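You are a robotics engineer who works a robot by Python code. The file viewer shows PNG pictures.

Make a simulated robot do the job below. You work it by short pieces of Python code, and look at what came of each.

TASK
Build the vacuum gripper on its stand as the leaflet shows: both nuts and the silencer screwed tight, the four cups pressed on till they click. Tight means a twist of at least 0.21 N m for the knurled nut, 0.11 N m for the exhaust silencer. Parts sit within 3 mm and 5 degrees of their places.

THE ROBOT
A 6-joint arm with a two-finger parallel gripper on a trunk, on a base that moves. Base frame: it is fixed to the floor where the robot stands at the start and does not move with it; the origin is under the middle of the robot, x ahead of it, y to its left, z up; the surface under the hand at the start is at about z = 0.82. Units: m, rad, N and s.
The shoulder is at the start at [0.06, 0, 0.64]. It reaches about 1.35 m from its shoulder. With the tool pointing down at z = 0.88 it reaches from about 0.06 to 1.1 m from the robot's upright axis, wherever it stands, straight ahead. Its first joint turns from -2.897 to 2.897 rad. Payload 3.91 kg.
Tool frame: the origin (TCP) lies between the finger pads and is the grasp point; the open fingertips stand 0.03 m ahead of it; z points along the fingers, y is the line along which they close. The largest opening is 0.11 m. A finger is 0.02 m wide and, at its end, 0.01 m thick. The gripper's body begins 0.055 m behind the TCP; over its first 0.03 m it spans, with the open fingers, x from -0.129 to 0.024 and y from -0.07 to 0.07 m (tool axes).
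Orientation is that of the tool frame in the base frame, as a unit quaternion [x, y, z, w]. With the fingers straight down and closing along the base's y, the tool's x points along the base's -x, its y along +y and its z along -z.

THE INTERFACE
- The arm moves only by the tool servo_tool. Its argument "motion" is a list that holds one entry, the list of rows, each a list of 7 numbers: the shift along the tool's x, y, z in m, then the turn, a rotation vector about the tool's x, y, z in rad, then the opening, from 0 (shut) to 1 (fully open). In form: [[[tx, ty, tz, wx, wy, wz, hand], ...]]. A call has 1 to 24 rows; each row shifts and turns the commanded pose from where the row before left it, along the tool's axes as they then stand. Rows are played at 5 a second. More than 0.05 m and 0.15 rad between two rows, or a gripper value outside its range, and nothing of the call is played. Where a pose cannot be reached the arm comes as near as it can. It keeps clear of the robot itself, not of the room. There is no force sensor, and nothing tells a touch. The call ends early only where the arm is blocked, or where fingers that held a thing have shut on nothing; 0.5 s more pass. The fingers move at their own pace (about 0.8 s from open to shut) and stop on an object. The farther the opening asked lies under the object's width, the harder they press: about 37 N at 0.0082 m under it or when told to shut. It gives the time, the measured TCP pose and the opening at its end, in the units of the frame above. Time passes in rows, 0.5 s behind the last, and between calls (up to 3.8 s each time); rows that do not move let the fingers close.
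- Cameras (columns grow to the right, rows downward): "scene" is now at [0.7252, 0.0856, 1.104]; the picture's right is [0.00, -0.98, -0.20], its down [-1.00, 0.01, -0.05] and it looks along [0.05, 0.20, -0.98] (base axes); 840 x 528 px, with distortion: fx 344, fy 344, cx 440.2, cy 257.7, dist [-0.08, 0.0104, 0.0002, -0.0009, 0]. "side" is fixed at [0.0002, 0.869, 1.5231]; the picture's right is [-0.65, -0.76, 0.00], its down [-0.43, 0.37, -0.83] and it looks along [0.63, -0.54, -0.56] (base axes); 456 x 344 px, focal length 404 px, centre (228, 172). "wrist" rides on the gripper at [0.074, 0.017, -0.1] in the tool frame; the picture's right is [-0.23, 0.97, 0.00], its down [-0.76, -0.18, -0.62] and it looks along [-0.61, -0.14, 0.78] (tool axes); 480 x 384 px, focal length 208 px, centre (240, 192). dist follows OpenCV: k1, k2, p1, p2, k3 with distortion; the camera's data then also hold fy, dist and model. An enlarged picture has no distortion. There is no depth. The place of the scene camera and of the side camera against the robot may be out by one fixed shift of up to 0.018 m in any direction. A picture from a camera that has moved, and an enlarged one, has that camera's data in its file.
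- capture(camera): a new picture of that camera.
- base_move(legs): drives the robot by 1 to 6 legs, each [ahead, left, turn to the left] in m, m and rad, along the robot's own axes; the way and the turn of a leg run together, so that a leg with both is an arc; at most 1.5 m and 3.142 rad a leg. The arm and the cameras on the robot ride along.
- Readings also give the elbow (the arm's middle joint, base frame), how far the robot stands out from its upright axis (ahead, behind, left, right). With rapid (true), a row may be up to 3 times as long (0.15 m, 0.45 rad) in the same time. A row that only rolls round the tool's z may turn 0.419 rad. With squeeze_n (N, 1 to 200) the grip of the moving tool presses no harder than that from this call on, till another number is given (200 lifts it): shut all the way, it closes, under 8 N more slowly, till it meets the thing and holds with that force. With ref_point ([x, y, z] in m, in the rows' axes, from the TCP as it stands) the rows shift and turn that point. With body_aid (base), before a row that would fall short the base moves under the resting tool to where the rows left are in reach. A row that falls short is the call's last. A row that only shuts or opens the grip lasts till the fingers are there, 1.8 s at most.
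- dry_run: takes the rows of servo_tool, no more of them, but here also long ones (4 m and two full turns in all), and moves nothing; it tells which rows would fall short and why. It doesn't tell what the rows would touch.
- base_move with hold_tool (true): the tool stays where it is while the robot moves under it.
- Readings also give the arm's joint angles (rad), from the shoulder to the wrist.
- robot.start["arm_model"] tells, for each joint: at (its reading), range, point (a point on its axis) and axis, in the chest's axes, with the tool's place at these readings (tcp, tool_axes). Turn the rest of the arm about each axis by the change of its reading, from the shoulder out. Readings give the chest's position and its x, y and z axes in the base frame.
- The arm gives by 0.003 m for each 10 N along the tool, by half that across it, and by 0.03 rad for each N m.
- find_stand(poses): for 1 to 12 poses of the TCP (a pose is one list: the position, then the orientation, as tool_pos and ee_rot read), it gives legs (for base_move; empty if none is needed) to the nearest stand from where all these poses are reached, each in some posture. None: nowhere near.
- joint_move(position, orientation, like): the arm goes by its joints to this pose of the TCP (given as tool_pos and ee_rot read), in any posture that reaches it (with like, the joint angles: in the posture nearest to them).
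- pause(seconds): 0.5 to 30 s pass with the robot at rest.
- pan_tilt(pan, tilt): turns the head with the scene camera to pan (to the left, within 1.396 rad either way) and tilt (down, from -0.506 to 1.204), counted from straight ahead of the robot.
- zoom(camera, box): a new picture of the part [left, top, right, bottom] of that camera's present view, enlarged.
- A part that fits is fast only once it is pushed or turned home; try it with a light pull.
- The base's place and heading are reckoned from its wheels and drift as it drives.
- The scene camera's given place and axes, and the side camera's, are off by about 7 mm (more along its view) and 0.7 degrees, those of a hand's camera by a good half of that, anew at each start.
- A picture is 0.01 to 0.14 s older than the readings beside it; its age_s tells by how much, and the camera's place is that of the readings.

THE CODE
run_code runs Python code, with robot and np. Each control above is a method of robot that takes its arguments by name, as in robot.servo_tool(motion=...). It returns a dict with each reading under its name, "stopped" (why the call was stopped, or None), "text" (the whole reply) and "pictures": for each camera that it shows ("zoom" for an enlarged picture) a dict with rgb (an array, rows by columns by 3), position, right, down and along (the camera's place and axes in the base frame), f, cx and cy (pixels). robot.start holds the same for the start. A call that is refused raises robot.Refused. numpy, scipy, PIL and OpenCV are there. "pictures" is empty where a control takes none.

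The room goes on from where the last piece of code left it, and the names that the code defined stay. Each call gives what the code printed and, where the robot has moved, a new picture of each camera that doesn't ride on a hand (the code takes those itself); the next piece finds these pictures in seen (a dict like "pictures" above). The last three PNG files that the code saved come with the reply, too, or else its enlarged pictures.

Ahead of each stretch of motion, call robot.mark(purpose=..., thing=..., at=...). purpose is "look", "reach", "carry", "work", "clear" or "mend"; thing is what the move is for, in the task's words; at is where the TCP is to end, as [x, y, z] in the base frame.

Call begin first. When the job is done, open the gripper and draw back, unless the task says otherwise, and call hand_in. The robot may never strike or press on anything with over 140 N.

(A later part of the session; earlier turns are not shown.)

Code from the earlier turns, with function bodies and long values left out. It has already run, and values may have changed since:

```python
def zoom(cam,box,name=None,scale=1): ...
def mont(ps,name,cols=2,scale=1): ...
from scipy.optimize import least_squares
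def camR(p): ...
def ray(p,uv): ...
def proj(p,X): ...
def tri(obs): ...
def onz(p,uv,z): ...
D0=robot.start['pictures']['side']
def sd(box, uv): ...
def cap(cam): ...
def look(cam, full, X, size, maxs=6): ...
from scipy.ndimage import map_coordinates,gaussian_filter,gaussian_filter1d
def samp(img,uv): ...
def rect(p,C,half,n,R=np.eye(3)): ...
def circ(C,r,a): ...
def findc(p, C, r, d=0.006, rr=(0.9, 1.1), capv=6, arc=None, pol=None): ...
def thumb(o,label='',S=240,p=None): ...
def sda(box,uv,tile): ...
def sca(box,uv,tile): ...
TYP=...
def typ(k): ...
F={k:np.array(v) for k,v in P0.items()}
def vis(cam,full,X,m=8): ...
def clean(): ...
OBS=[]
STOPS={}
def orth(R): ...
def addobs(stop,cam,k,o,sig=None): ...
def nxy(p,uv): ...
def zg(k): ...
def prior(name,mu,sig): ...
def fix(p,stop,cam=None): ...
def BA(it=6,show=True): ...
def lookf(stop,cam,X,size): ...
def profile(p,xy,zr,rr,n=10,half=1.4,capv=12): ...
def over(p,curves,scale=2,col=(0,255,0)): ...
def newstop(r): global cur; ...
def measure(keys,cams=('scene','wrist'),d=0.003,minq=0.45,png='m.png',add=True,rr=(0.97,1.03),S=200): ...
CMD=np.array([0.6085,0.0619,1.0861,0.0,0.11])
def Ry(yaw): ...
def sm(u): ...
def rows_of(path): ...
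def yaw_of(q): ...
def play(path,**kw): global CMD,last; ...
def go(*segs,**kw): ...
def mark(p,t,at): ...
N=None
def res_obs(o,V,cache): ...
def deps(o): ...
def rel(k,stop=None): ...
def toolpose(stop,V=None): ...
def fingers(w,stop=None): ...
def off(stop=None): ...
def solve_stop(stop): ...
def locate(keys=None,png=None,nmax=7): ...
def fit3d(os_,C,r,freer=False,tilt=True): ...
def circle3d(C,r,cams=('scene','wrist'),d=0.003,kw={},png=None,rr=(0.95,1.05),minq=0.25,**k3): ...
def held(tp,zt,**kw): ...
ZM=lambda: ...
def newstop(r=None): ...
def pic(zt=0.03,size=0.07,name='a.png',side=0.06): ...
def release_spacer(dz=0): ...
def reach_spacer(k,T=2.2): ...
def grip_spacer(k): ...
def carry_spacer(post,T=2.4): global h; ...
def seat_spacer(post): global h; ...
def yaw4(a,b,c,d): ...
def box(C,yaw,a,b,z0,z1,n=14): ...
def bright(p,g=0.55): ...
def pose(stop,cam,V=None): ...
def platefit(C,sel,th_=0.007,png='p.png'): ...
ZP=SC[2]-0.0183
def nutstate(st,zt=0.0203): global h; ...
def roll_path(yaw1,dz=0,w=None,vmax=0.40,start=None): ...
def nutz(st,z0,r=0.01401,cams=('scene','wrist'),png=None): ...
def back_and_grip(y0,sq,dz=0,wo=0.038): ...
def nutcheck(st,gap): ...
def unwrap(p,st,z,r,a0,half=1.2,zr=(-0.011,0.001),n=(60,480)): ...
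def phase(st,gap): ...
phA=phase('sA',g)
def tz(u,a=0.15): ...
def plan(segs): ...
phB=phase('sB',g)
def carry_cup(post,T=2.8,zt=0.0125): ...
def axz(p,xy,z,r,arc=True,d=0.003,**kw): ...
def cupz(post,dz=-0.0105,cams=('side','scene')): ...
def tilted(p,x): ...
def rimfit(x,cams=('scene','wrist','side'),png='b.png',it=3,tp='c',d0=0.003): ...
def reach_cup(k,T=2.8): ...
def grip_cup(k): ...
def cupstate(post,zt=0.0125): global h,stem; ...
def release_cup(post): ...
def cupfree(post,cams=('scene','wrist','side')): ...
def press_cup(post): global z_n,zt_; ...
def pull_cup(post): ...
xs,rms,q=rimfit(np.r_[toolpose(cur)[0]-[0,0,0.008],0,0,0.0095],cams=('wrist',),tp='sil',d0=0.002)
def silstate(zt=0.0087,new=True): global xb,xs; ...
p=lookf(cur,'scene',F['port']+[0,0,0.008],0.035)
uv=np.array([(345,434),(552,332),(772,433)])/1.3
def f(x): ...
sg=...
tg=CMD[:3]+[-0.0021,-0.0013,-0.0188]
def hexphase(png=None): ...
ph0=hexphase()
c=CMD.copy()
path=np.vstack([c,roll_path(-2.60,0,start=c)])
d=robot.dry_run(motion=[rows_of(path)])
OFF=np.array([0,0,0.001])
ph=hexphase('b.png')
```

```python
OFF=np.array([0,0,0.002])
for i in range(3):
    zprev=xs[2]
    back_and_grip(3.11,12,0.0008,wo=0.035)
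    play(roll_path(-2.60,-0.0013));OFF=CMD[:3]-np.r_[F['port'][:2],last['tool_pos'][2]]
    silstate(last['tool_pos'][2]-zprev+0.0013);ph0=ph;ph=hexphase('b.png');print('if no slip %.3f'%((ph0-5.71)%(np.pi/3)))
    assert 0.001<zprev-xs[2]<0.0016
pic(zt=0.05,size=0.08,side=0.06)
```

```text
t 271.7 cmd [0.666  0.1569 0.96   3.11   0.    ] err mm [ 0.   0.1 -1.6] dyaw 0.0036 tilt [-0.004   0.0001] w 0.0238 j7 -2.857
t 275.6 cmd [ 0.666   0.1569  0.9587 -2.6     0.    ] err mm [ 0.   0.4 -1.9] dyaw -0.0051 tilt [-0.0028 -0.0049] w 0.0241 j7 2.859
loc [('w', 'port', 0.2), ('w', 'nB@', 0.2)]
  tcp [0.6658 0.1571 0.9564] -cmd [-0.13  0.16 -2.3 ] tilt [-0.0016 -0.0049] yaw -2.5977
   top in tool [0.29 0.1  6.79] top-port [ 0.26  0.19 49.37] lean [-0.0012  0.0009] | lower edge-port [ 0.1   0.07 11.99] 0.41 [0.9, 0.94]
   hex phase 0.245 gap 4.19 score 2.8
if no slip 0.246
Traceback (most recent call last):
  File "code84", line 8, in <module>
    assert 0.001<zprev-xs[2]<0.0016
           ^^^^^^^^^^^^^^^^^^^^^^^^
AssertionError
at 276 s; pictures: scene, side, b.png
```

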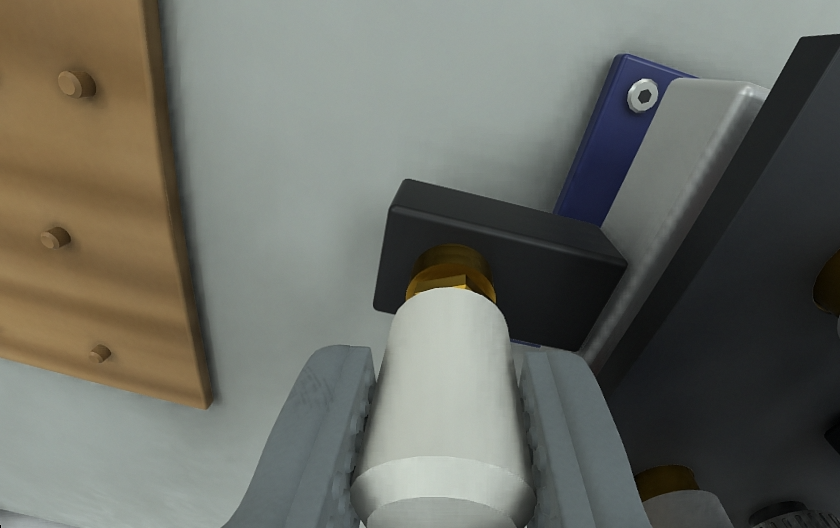

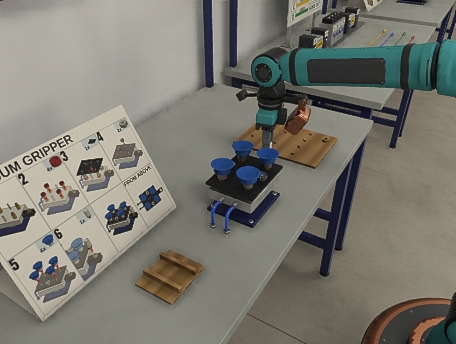

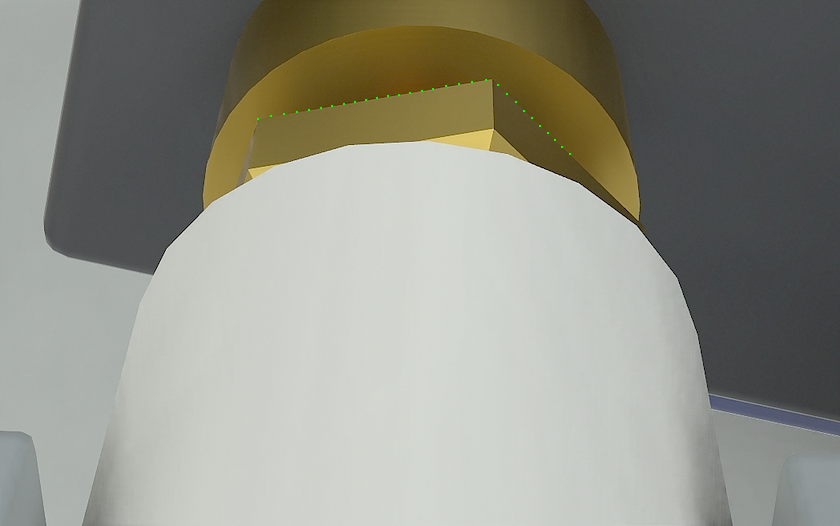

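```python
def wrap(a,m): return (a+m/2)%m-m/2
for i in range(3):
    zprev=xs[2]
    back_and_grip(3.11,12,0.0009,wo=0.035)
    play(roll_path(-2.60,-0.0011));OFF=CMD[:3]-np.r_[F['port'][:2],last['tool_pos'][2]]
    silstate(last['tool_pos'][2]-zprev+0.0011);ph0=ph;ph=hexphase('b.png');sl=wrap(ph-(ph0-5.71),np.pi/3);print('slip %.3f'%sl)
    if not(0.0007<zprev-xs[2]<0.0016 and abs(sl)<0.1): break
pic(zt=0.05,size=0.08,side=0.06)
```

```text
t 281.1 cmd [0.666  0.1569 0.9596 3.11   0.    ] err mm [-0.6  0.2 -1.5] dyaw -0.0064 tilt [0.    0.002] w 0.0238 j7 -2.85
t 285.0 cmd [ 0.666   0.1569  0.9585 -2.6     0.    ] err mm [-1.  -0.3 -2.3] dyaw -0.0075 tilt [ 0.0044 -0.0009] w 0.0238 j7 2.862
loc [('w', 'port', 0.2), ('w', 'nB@', 0.1)]
  tcp [0.6652 0.1567 0.9563] -cmd [-0.72 -0.23 -2.22] tilt [ 0.0052 -0.0006] yaw -2.5992
   top in tool [0.68 0.13 7.99] top-port [ 0.08  0.01 48.07] lean [-0.0035 -0.0033] | lower edge-port [-0.01 -0.02 10.63] 0.38 [0.88, 0.96]
   hex phase 0.845 gap 2.63 score 3.3
slip 0.027
t 290.3 cmd [0.666  0.1569 0.9594 3.11   0.    ] err mm [-0.8 -2.5 -0.5] dyaw 0.0016 tilt [ 0. -0.] w 0.0241 j7 -2.857
t 294.2 cmd [ 0.666   0.1569  0.9583 -2.6     0.    ] err mm [-0.2 -1.1 -1.3] dyaw -0.0051 tilt [ 0.0005 -0.0019] w 0.0242 j7 2.862
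loc [('w', 'nB@', 0.2)]
  tcp [0.6655 0.1565 0.957 ] -cmd [-0.48 -0.36 -1.35] tilt [ 0.0016 -0.0026] yaw -2.6051
   top in tool [0.86 0.1  9.44] top-port [ 0.42 -0.03 47.28] lean [-0.001   0.0014] | lower edge-port [ 0.26 -0.12  9.86] 0.4 [0.44, 0.92]
   hex phase 0.410 gap 2.06 score 2.1
slip 0.039
t 299.6 cmd [0.666  0.1569 0.9592 3.11   0.    ] err mm [-1.4  0.  -0.9] dyaw -0.0004 tilt [-0.004  -0.0019] w 0.0239 j7 -2.855
t 303.5 cmd [ 0.666   0.1569  0.9581 -2.6     0.    ] err mm [-1.4 -0.9 -1.6] dyaw -0.0031 tilt [ 0.003  -0.0033] w 0.0239 j7 2.859
loc [('w', 'nB@', 0.1)]
  tcp [0.6644 0.1559 0.9562] -cmd [-1.6  -0.98 -1.89] tilt [ 0.0038 -0.0041] yaw -2.6028
   top in tool [1.07 0.18 9.13] top-port [-0.46 -0.63 46.85] lean [-0.0057  0.0013] | lower edge-port [-0.6  -0.72  9.32] 0.48 [0.86, 0.95]
   hex phase 1.000 gap 1.62 score 0.7
slip 0.017
at 303 s; pictures: scene, side, b.png, a.png
```

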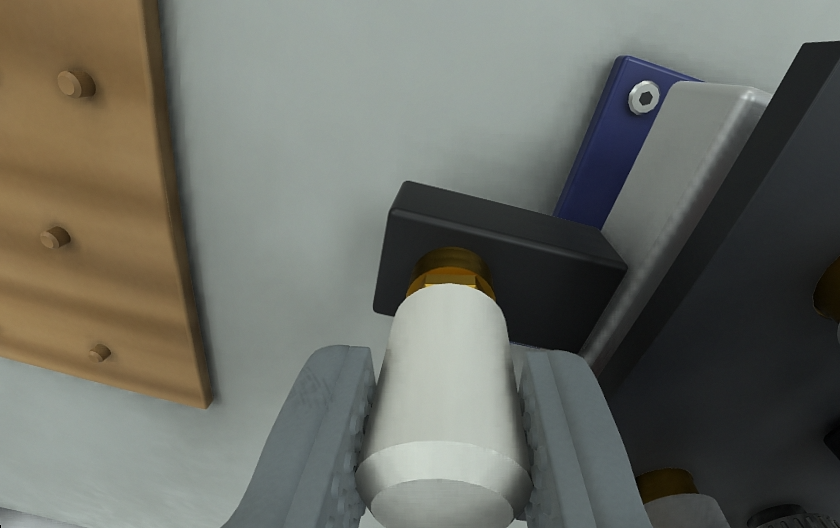

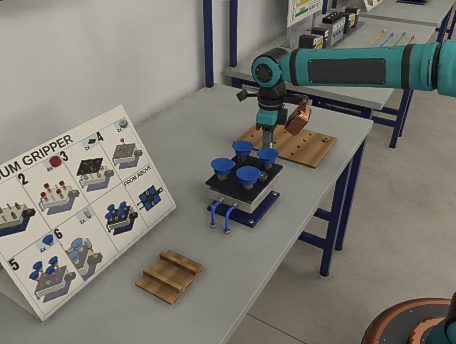

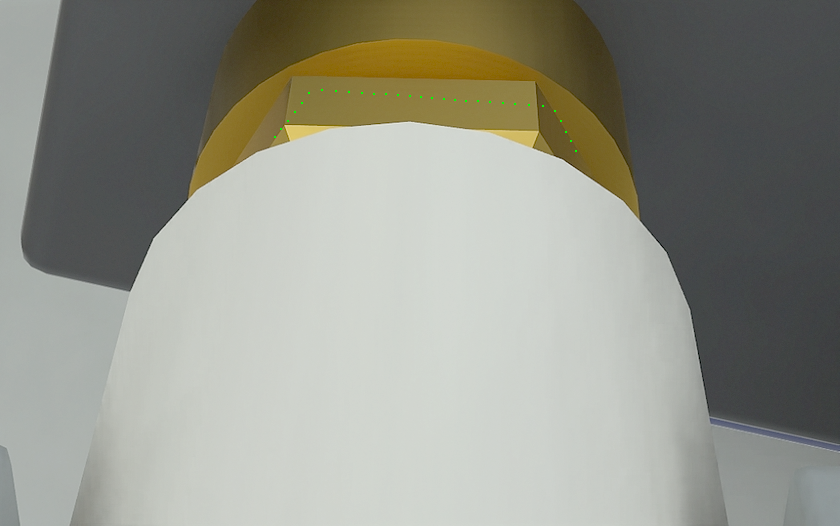

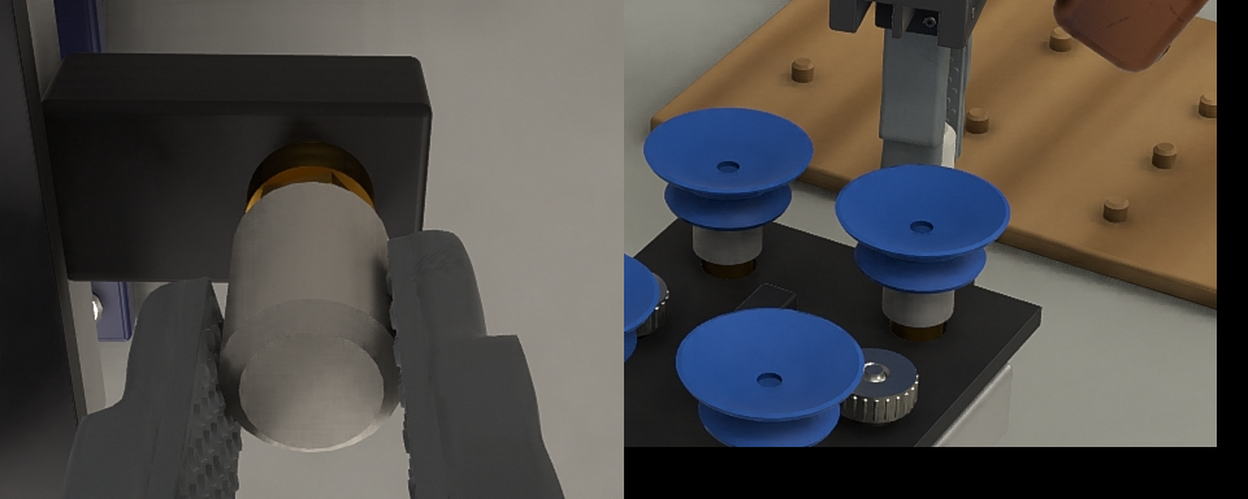

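```python
F['port@b']=F['port']-[0,0,0.010];prior('xy_port@b',F['port@b'][:2],5e-5);prior(zg('port@b'),[F['port@b'][2]],5e-5)
def locate_port():
    measure(['nA@','nB@'],d=0.003,minq=0.5,png=None)
    for d in(0.003,0.001):
        OBS[:]=[o for o in OBS if not(o['stop']==cur and o['k'].startswith('port'))]
        for cam in('scene','wrist'):
            p=bright(lookf(cur,cam,F['port']-[0,0,0.003],0.034),0.7);a0=np.arctan2(*(p['position'][:2]-F['port'][:2])[::-1])
            for k in('port','port@b'):
                o=findc(p,F[k],TYP['port']['r'],d=d,rr=(0.98,1.02),arc=(a0-1.3,a0+1.3))
                if o and o['q']>0.5: addobs(cur,cam,k,o,sig=1 if k=='port' else 2)
        solve_stop(cur)
    t,R=toolpose(cur);print('loc',[(o['cam'][0],o['k'],round(o.get('rms',-1),1)) for o in OBS if o['stop']==cur]);print('  tcp',t,'-cmd',(-off()*1e3).round(2),'tilt',R[:2,2],'yaw lag %.4f'%wrap(np.arctan2(-R[1,0],-R[0,0])-CMD[3],2*np.pi))
locate_port();silstate(0.0092,new=False);ph=hexphase('b.png')
```

```text
loc [('w', 'nB@', 0.1), ('w', 'nB@', 0.2), ('s', 'port', 0.2), ('s', 'port@b', 0.1), ('w', 'port', 0.2), ('w', 'port@b', 0.1)]
  tcp [0.6649 0.1566 0.9558] -cmd [-1.03 -0.31 -2.31] tilt [ 0.0033 -0.0023] yaw lag 0.0045
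   top in tool [1.06 0.18 9.14] top-port [ 0.11  0.06 46.43] lean [-0.0052 -0.0005] | lower edge-port [-0.02 -0.    8.94] 0.4 [0.86, 0.96]
   hex phase 0.020 gap 0.94 score 3.0
at 303 s; pictures: b.png
```

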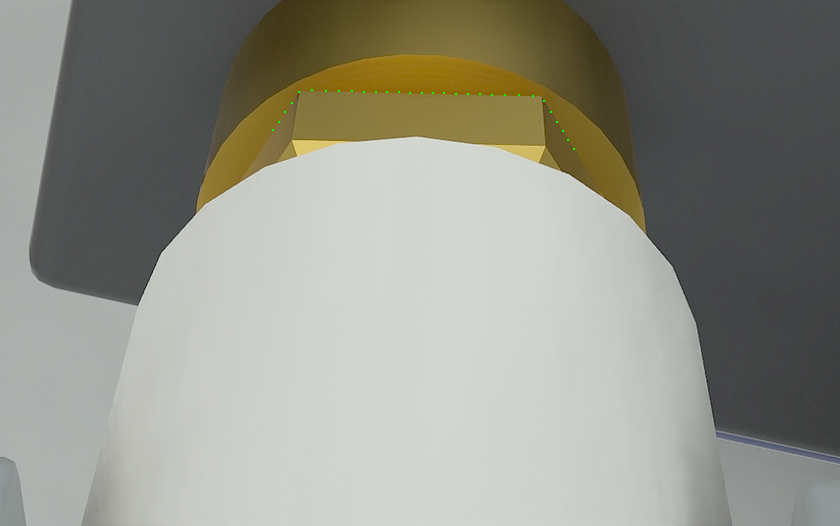

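```python
ph0=ph;c=CMD.copy();c2=c.copy();c2[3]-=0.12
d=robot.dry_run(motion=[rows_of([c,c2])]);print(d['text']);assert 'every row' in d['text']
play([c,c2],squeeze_n=14);OFF=off().copy()
newstop();locate_port();silstate(0.0092,new=False);ph=hexphase('b.png');print('turned by',wrap(ph0-ph,np.pi/3))
```

```text
every row is in reach
t 304.3 cmd [ 0.666   0.1569  0.9581 -2.72    0.    ] err mm [-1.  -0.8 -1.6] dyaw 0.0014 tilt [-0.002  -0.0004] w 0.0239 j7 2.976
loc [('w', 'nB@', 0.1), ('s', 'port', 0.2), ('s', 'port@b', 0.1), ('w', 'port', 0.2), ('w', 'port@b', 0.1)]
  tcp [0.6655 0.1569 0.9558] -cmd [-0.49  0.04 -2.28] tilt [ 0.0007 -0.0037] yaw lag 0.0066
   top in tool [0.48 0.18 9.18] top-port [ 0.13  0.04 46.4 ] lean [-0.0053 -0.0008] | lower edge-port [ 0.01 -0.01  8.94] 0.73 [0.51, 0.96]
   hex phase 0.020 gap 0.94 score 2.9
turned by 0.0
at 304 s; pictures: scene, side, b.png
```

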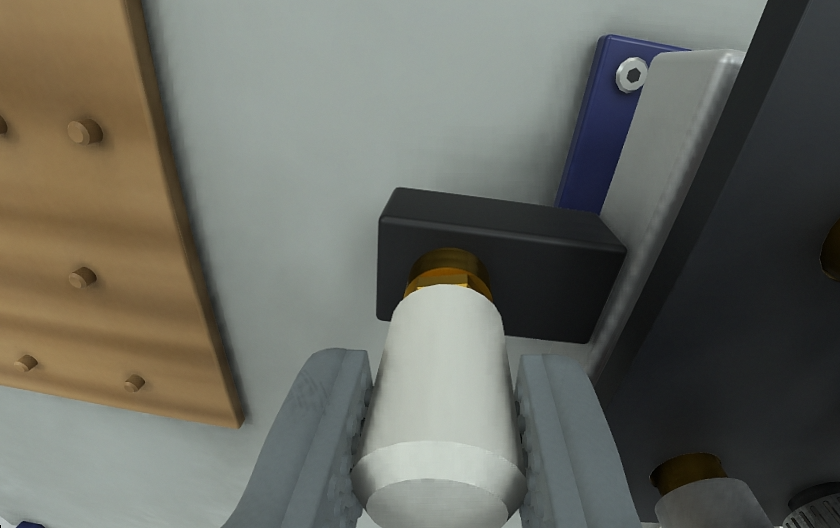

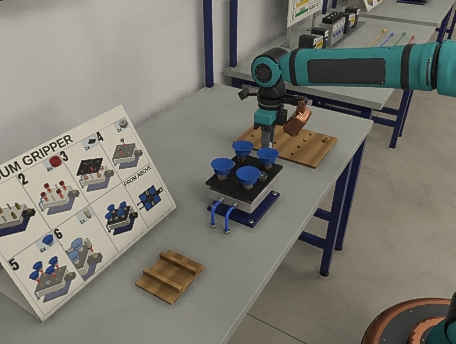

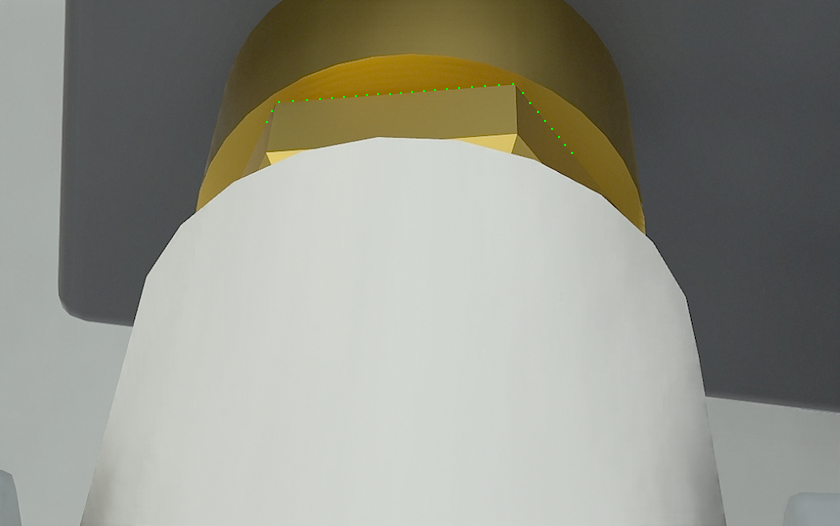

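```python
mark('clear','exhaust silencer',[CMD[0],CMD[1],1.09])
path=plan([([N,N,N,N,0.040],0.2,0),([N,N,1.092,N,N],1.4,0),([N,N,N,N,0.11],0.6,0.6)])
d=robot.dry_run(motion=[rows_of(path)]);assert 'every row' in d['text'],d['text']
play(path)
newstop();locate(['nA@','nB@'])
for k in('pA','pB','pC','pD'):
    cams=[c for c in('scene','wrist','side') if vis(c,fix(D0 if c=='side' else STOPS[cur][c],cur,c),F[k]+[0,0,0.028])]
    cupfree(k,cams)
for s,p0 in(('sA',phA),('sB',phB)): print(s,(nutz(s,ZP+0.015)-ZP-0.015)*1e3,phase(s,-0.0001),p0)
x,rms,q=rimfit(np.r_[F['port']+[0,0,0.0464],0,0,0.0095],tp='sil',png=None);print('silencer',(x[:3]-F['port'])*1e3,x[3:5],q)
a=zoom('side',[195,125,295,235]);mont([a],'a.png',cols=1,scale=2.5)
now=cap('side')['rgb'];mont([D0['rgb'],now,np.clip(np.abs(now.astype(int)-D0['rgb'])*3,0,255).astype(np.uint8)],'c.png',cols=3,scale=1.2)
mont([STOPS[cur]['wrist']],'w.png',cols=1,scale=2);clean()
```

```text
t 306.6 cmd [ 0.666   0.1569  1.092  -2.72    0.11  ] err mm [-0.9  0.5 -1.5] dyaw -0.0005 tilt [-0.0015 -0.0024] w 0.1099 j7 2.976
loc [('w', 'nA@', 0.2), ('w', 'nB@', 0.3), ('s', 'nA@', 0.2)]
  tcp [0.6653 0.1572 1.0903] -cmd [-0.62  0.34 -1.66] tilt [-0.0012 -0.0039] yaw -2.7217
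cup on pA rim - post [ 0.51  0.21 28.17] foot -10.83 lean [0.0144 0.0062] deg 0.9 0.32 [('scene', 0.99), ('wrist', 1.0), ('side', 1.0)]
cup on pB rim - post [ 0.32  0.32 28.06] foot -10.94 lean [0.0093 0.0064] deg 0.6 0.26 [('scene', 1.0), ('wrist', 0.97), ('side', 1.0)]
cup on pC rim - post [-0.05 -0.24 28.  ] foot -11.00 lean [-0.003 -0.006] deg 0.4 0.2 [('scene', 1.0), ('wrist', 0.95), ('side', 1.0)]
cup on pD rim - post [-0.29  0.75 28.11] foot -10.89 lean [-0.0112  0.0252] deg 1.6 0.22 [('wrist', 1.0), ('side', 1.0)]
sA [-0.1505 -0.1778] [0.1332 0.1361] [0.1303 0.138 ]
sB [-0.1887 -0.1967] [0.2071 0.0808] [0.0747 0.0756]
silencer [-0.0673 -0.0603 46.2632] [-0.006   0.0011] [('scene', 0.95), ('wrist', 0.93), ('side', 0.93)]
at 307 s; pictures: scene, side, a.png, c.png, w.png
```

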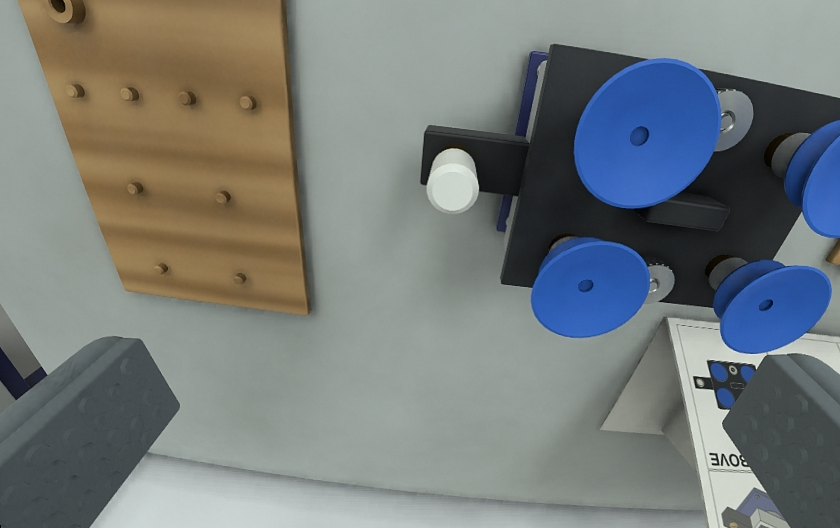

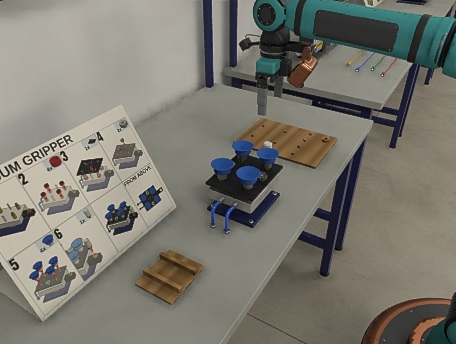

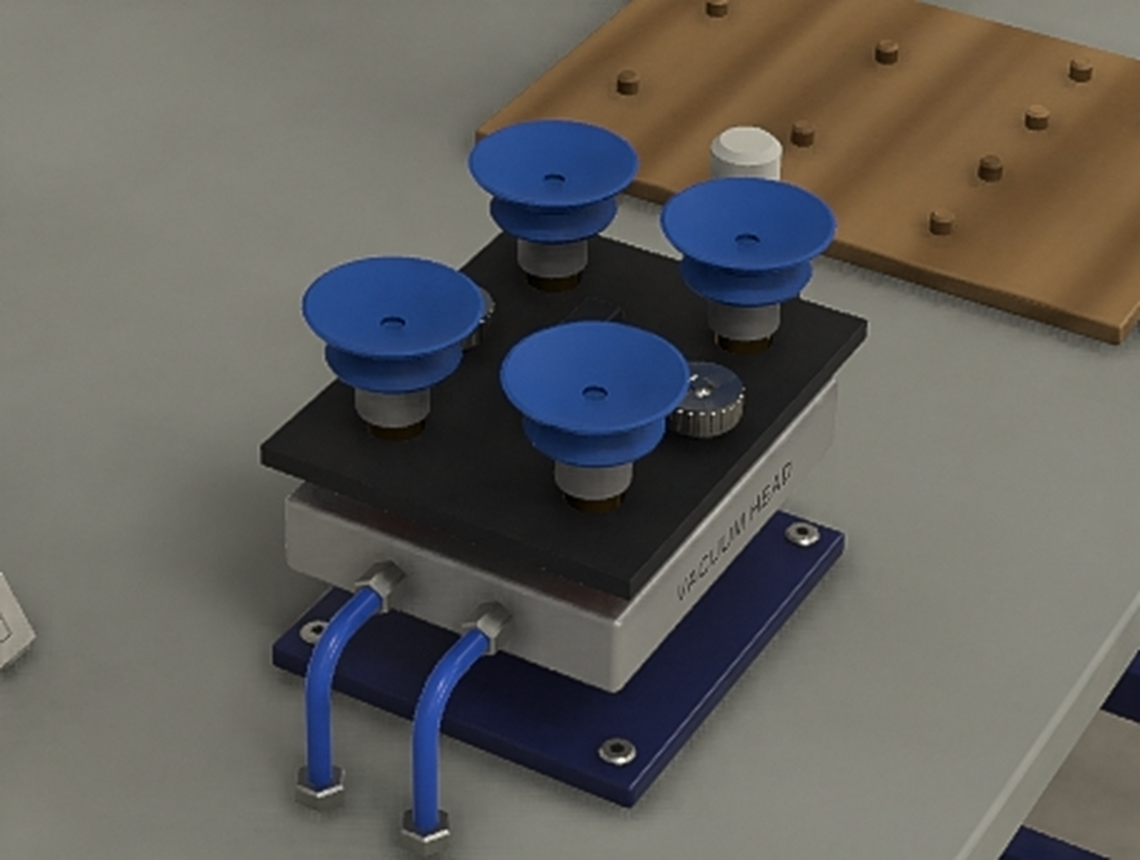

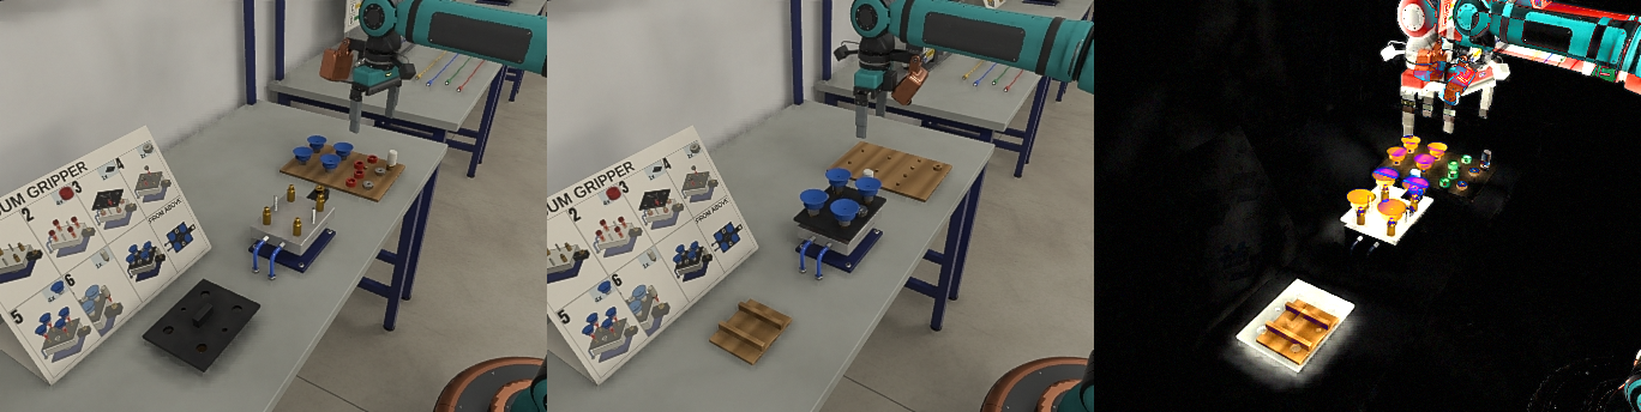

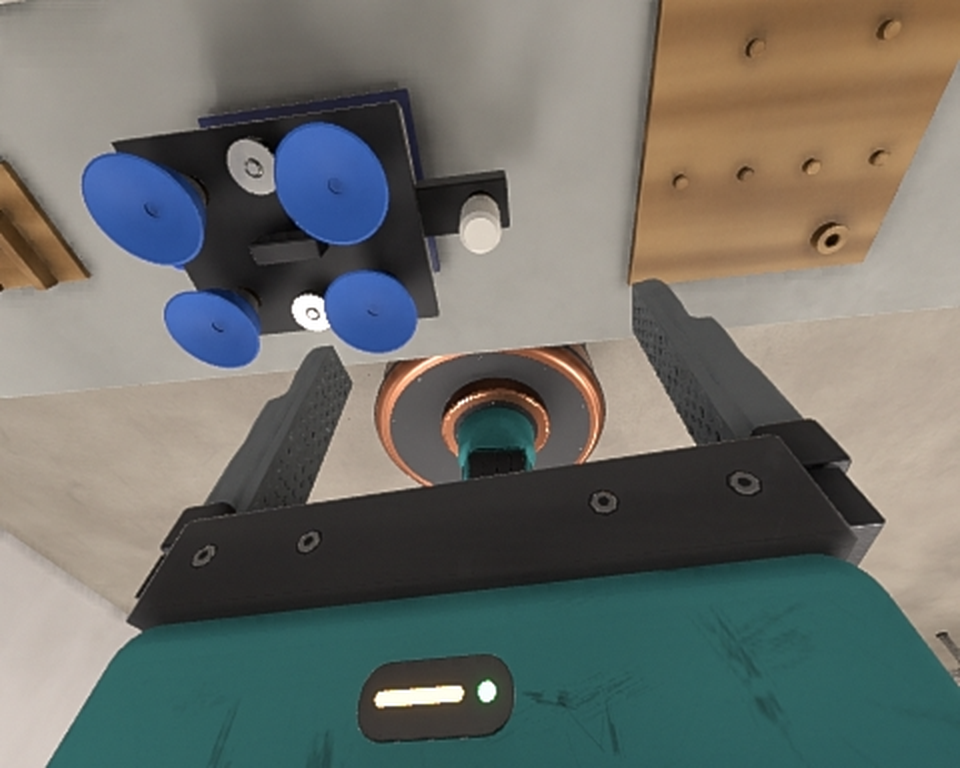

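Request:
hand_in()

```text
Handed in.
```

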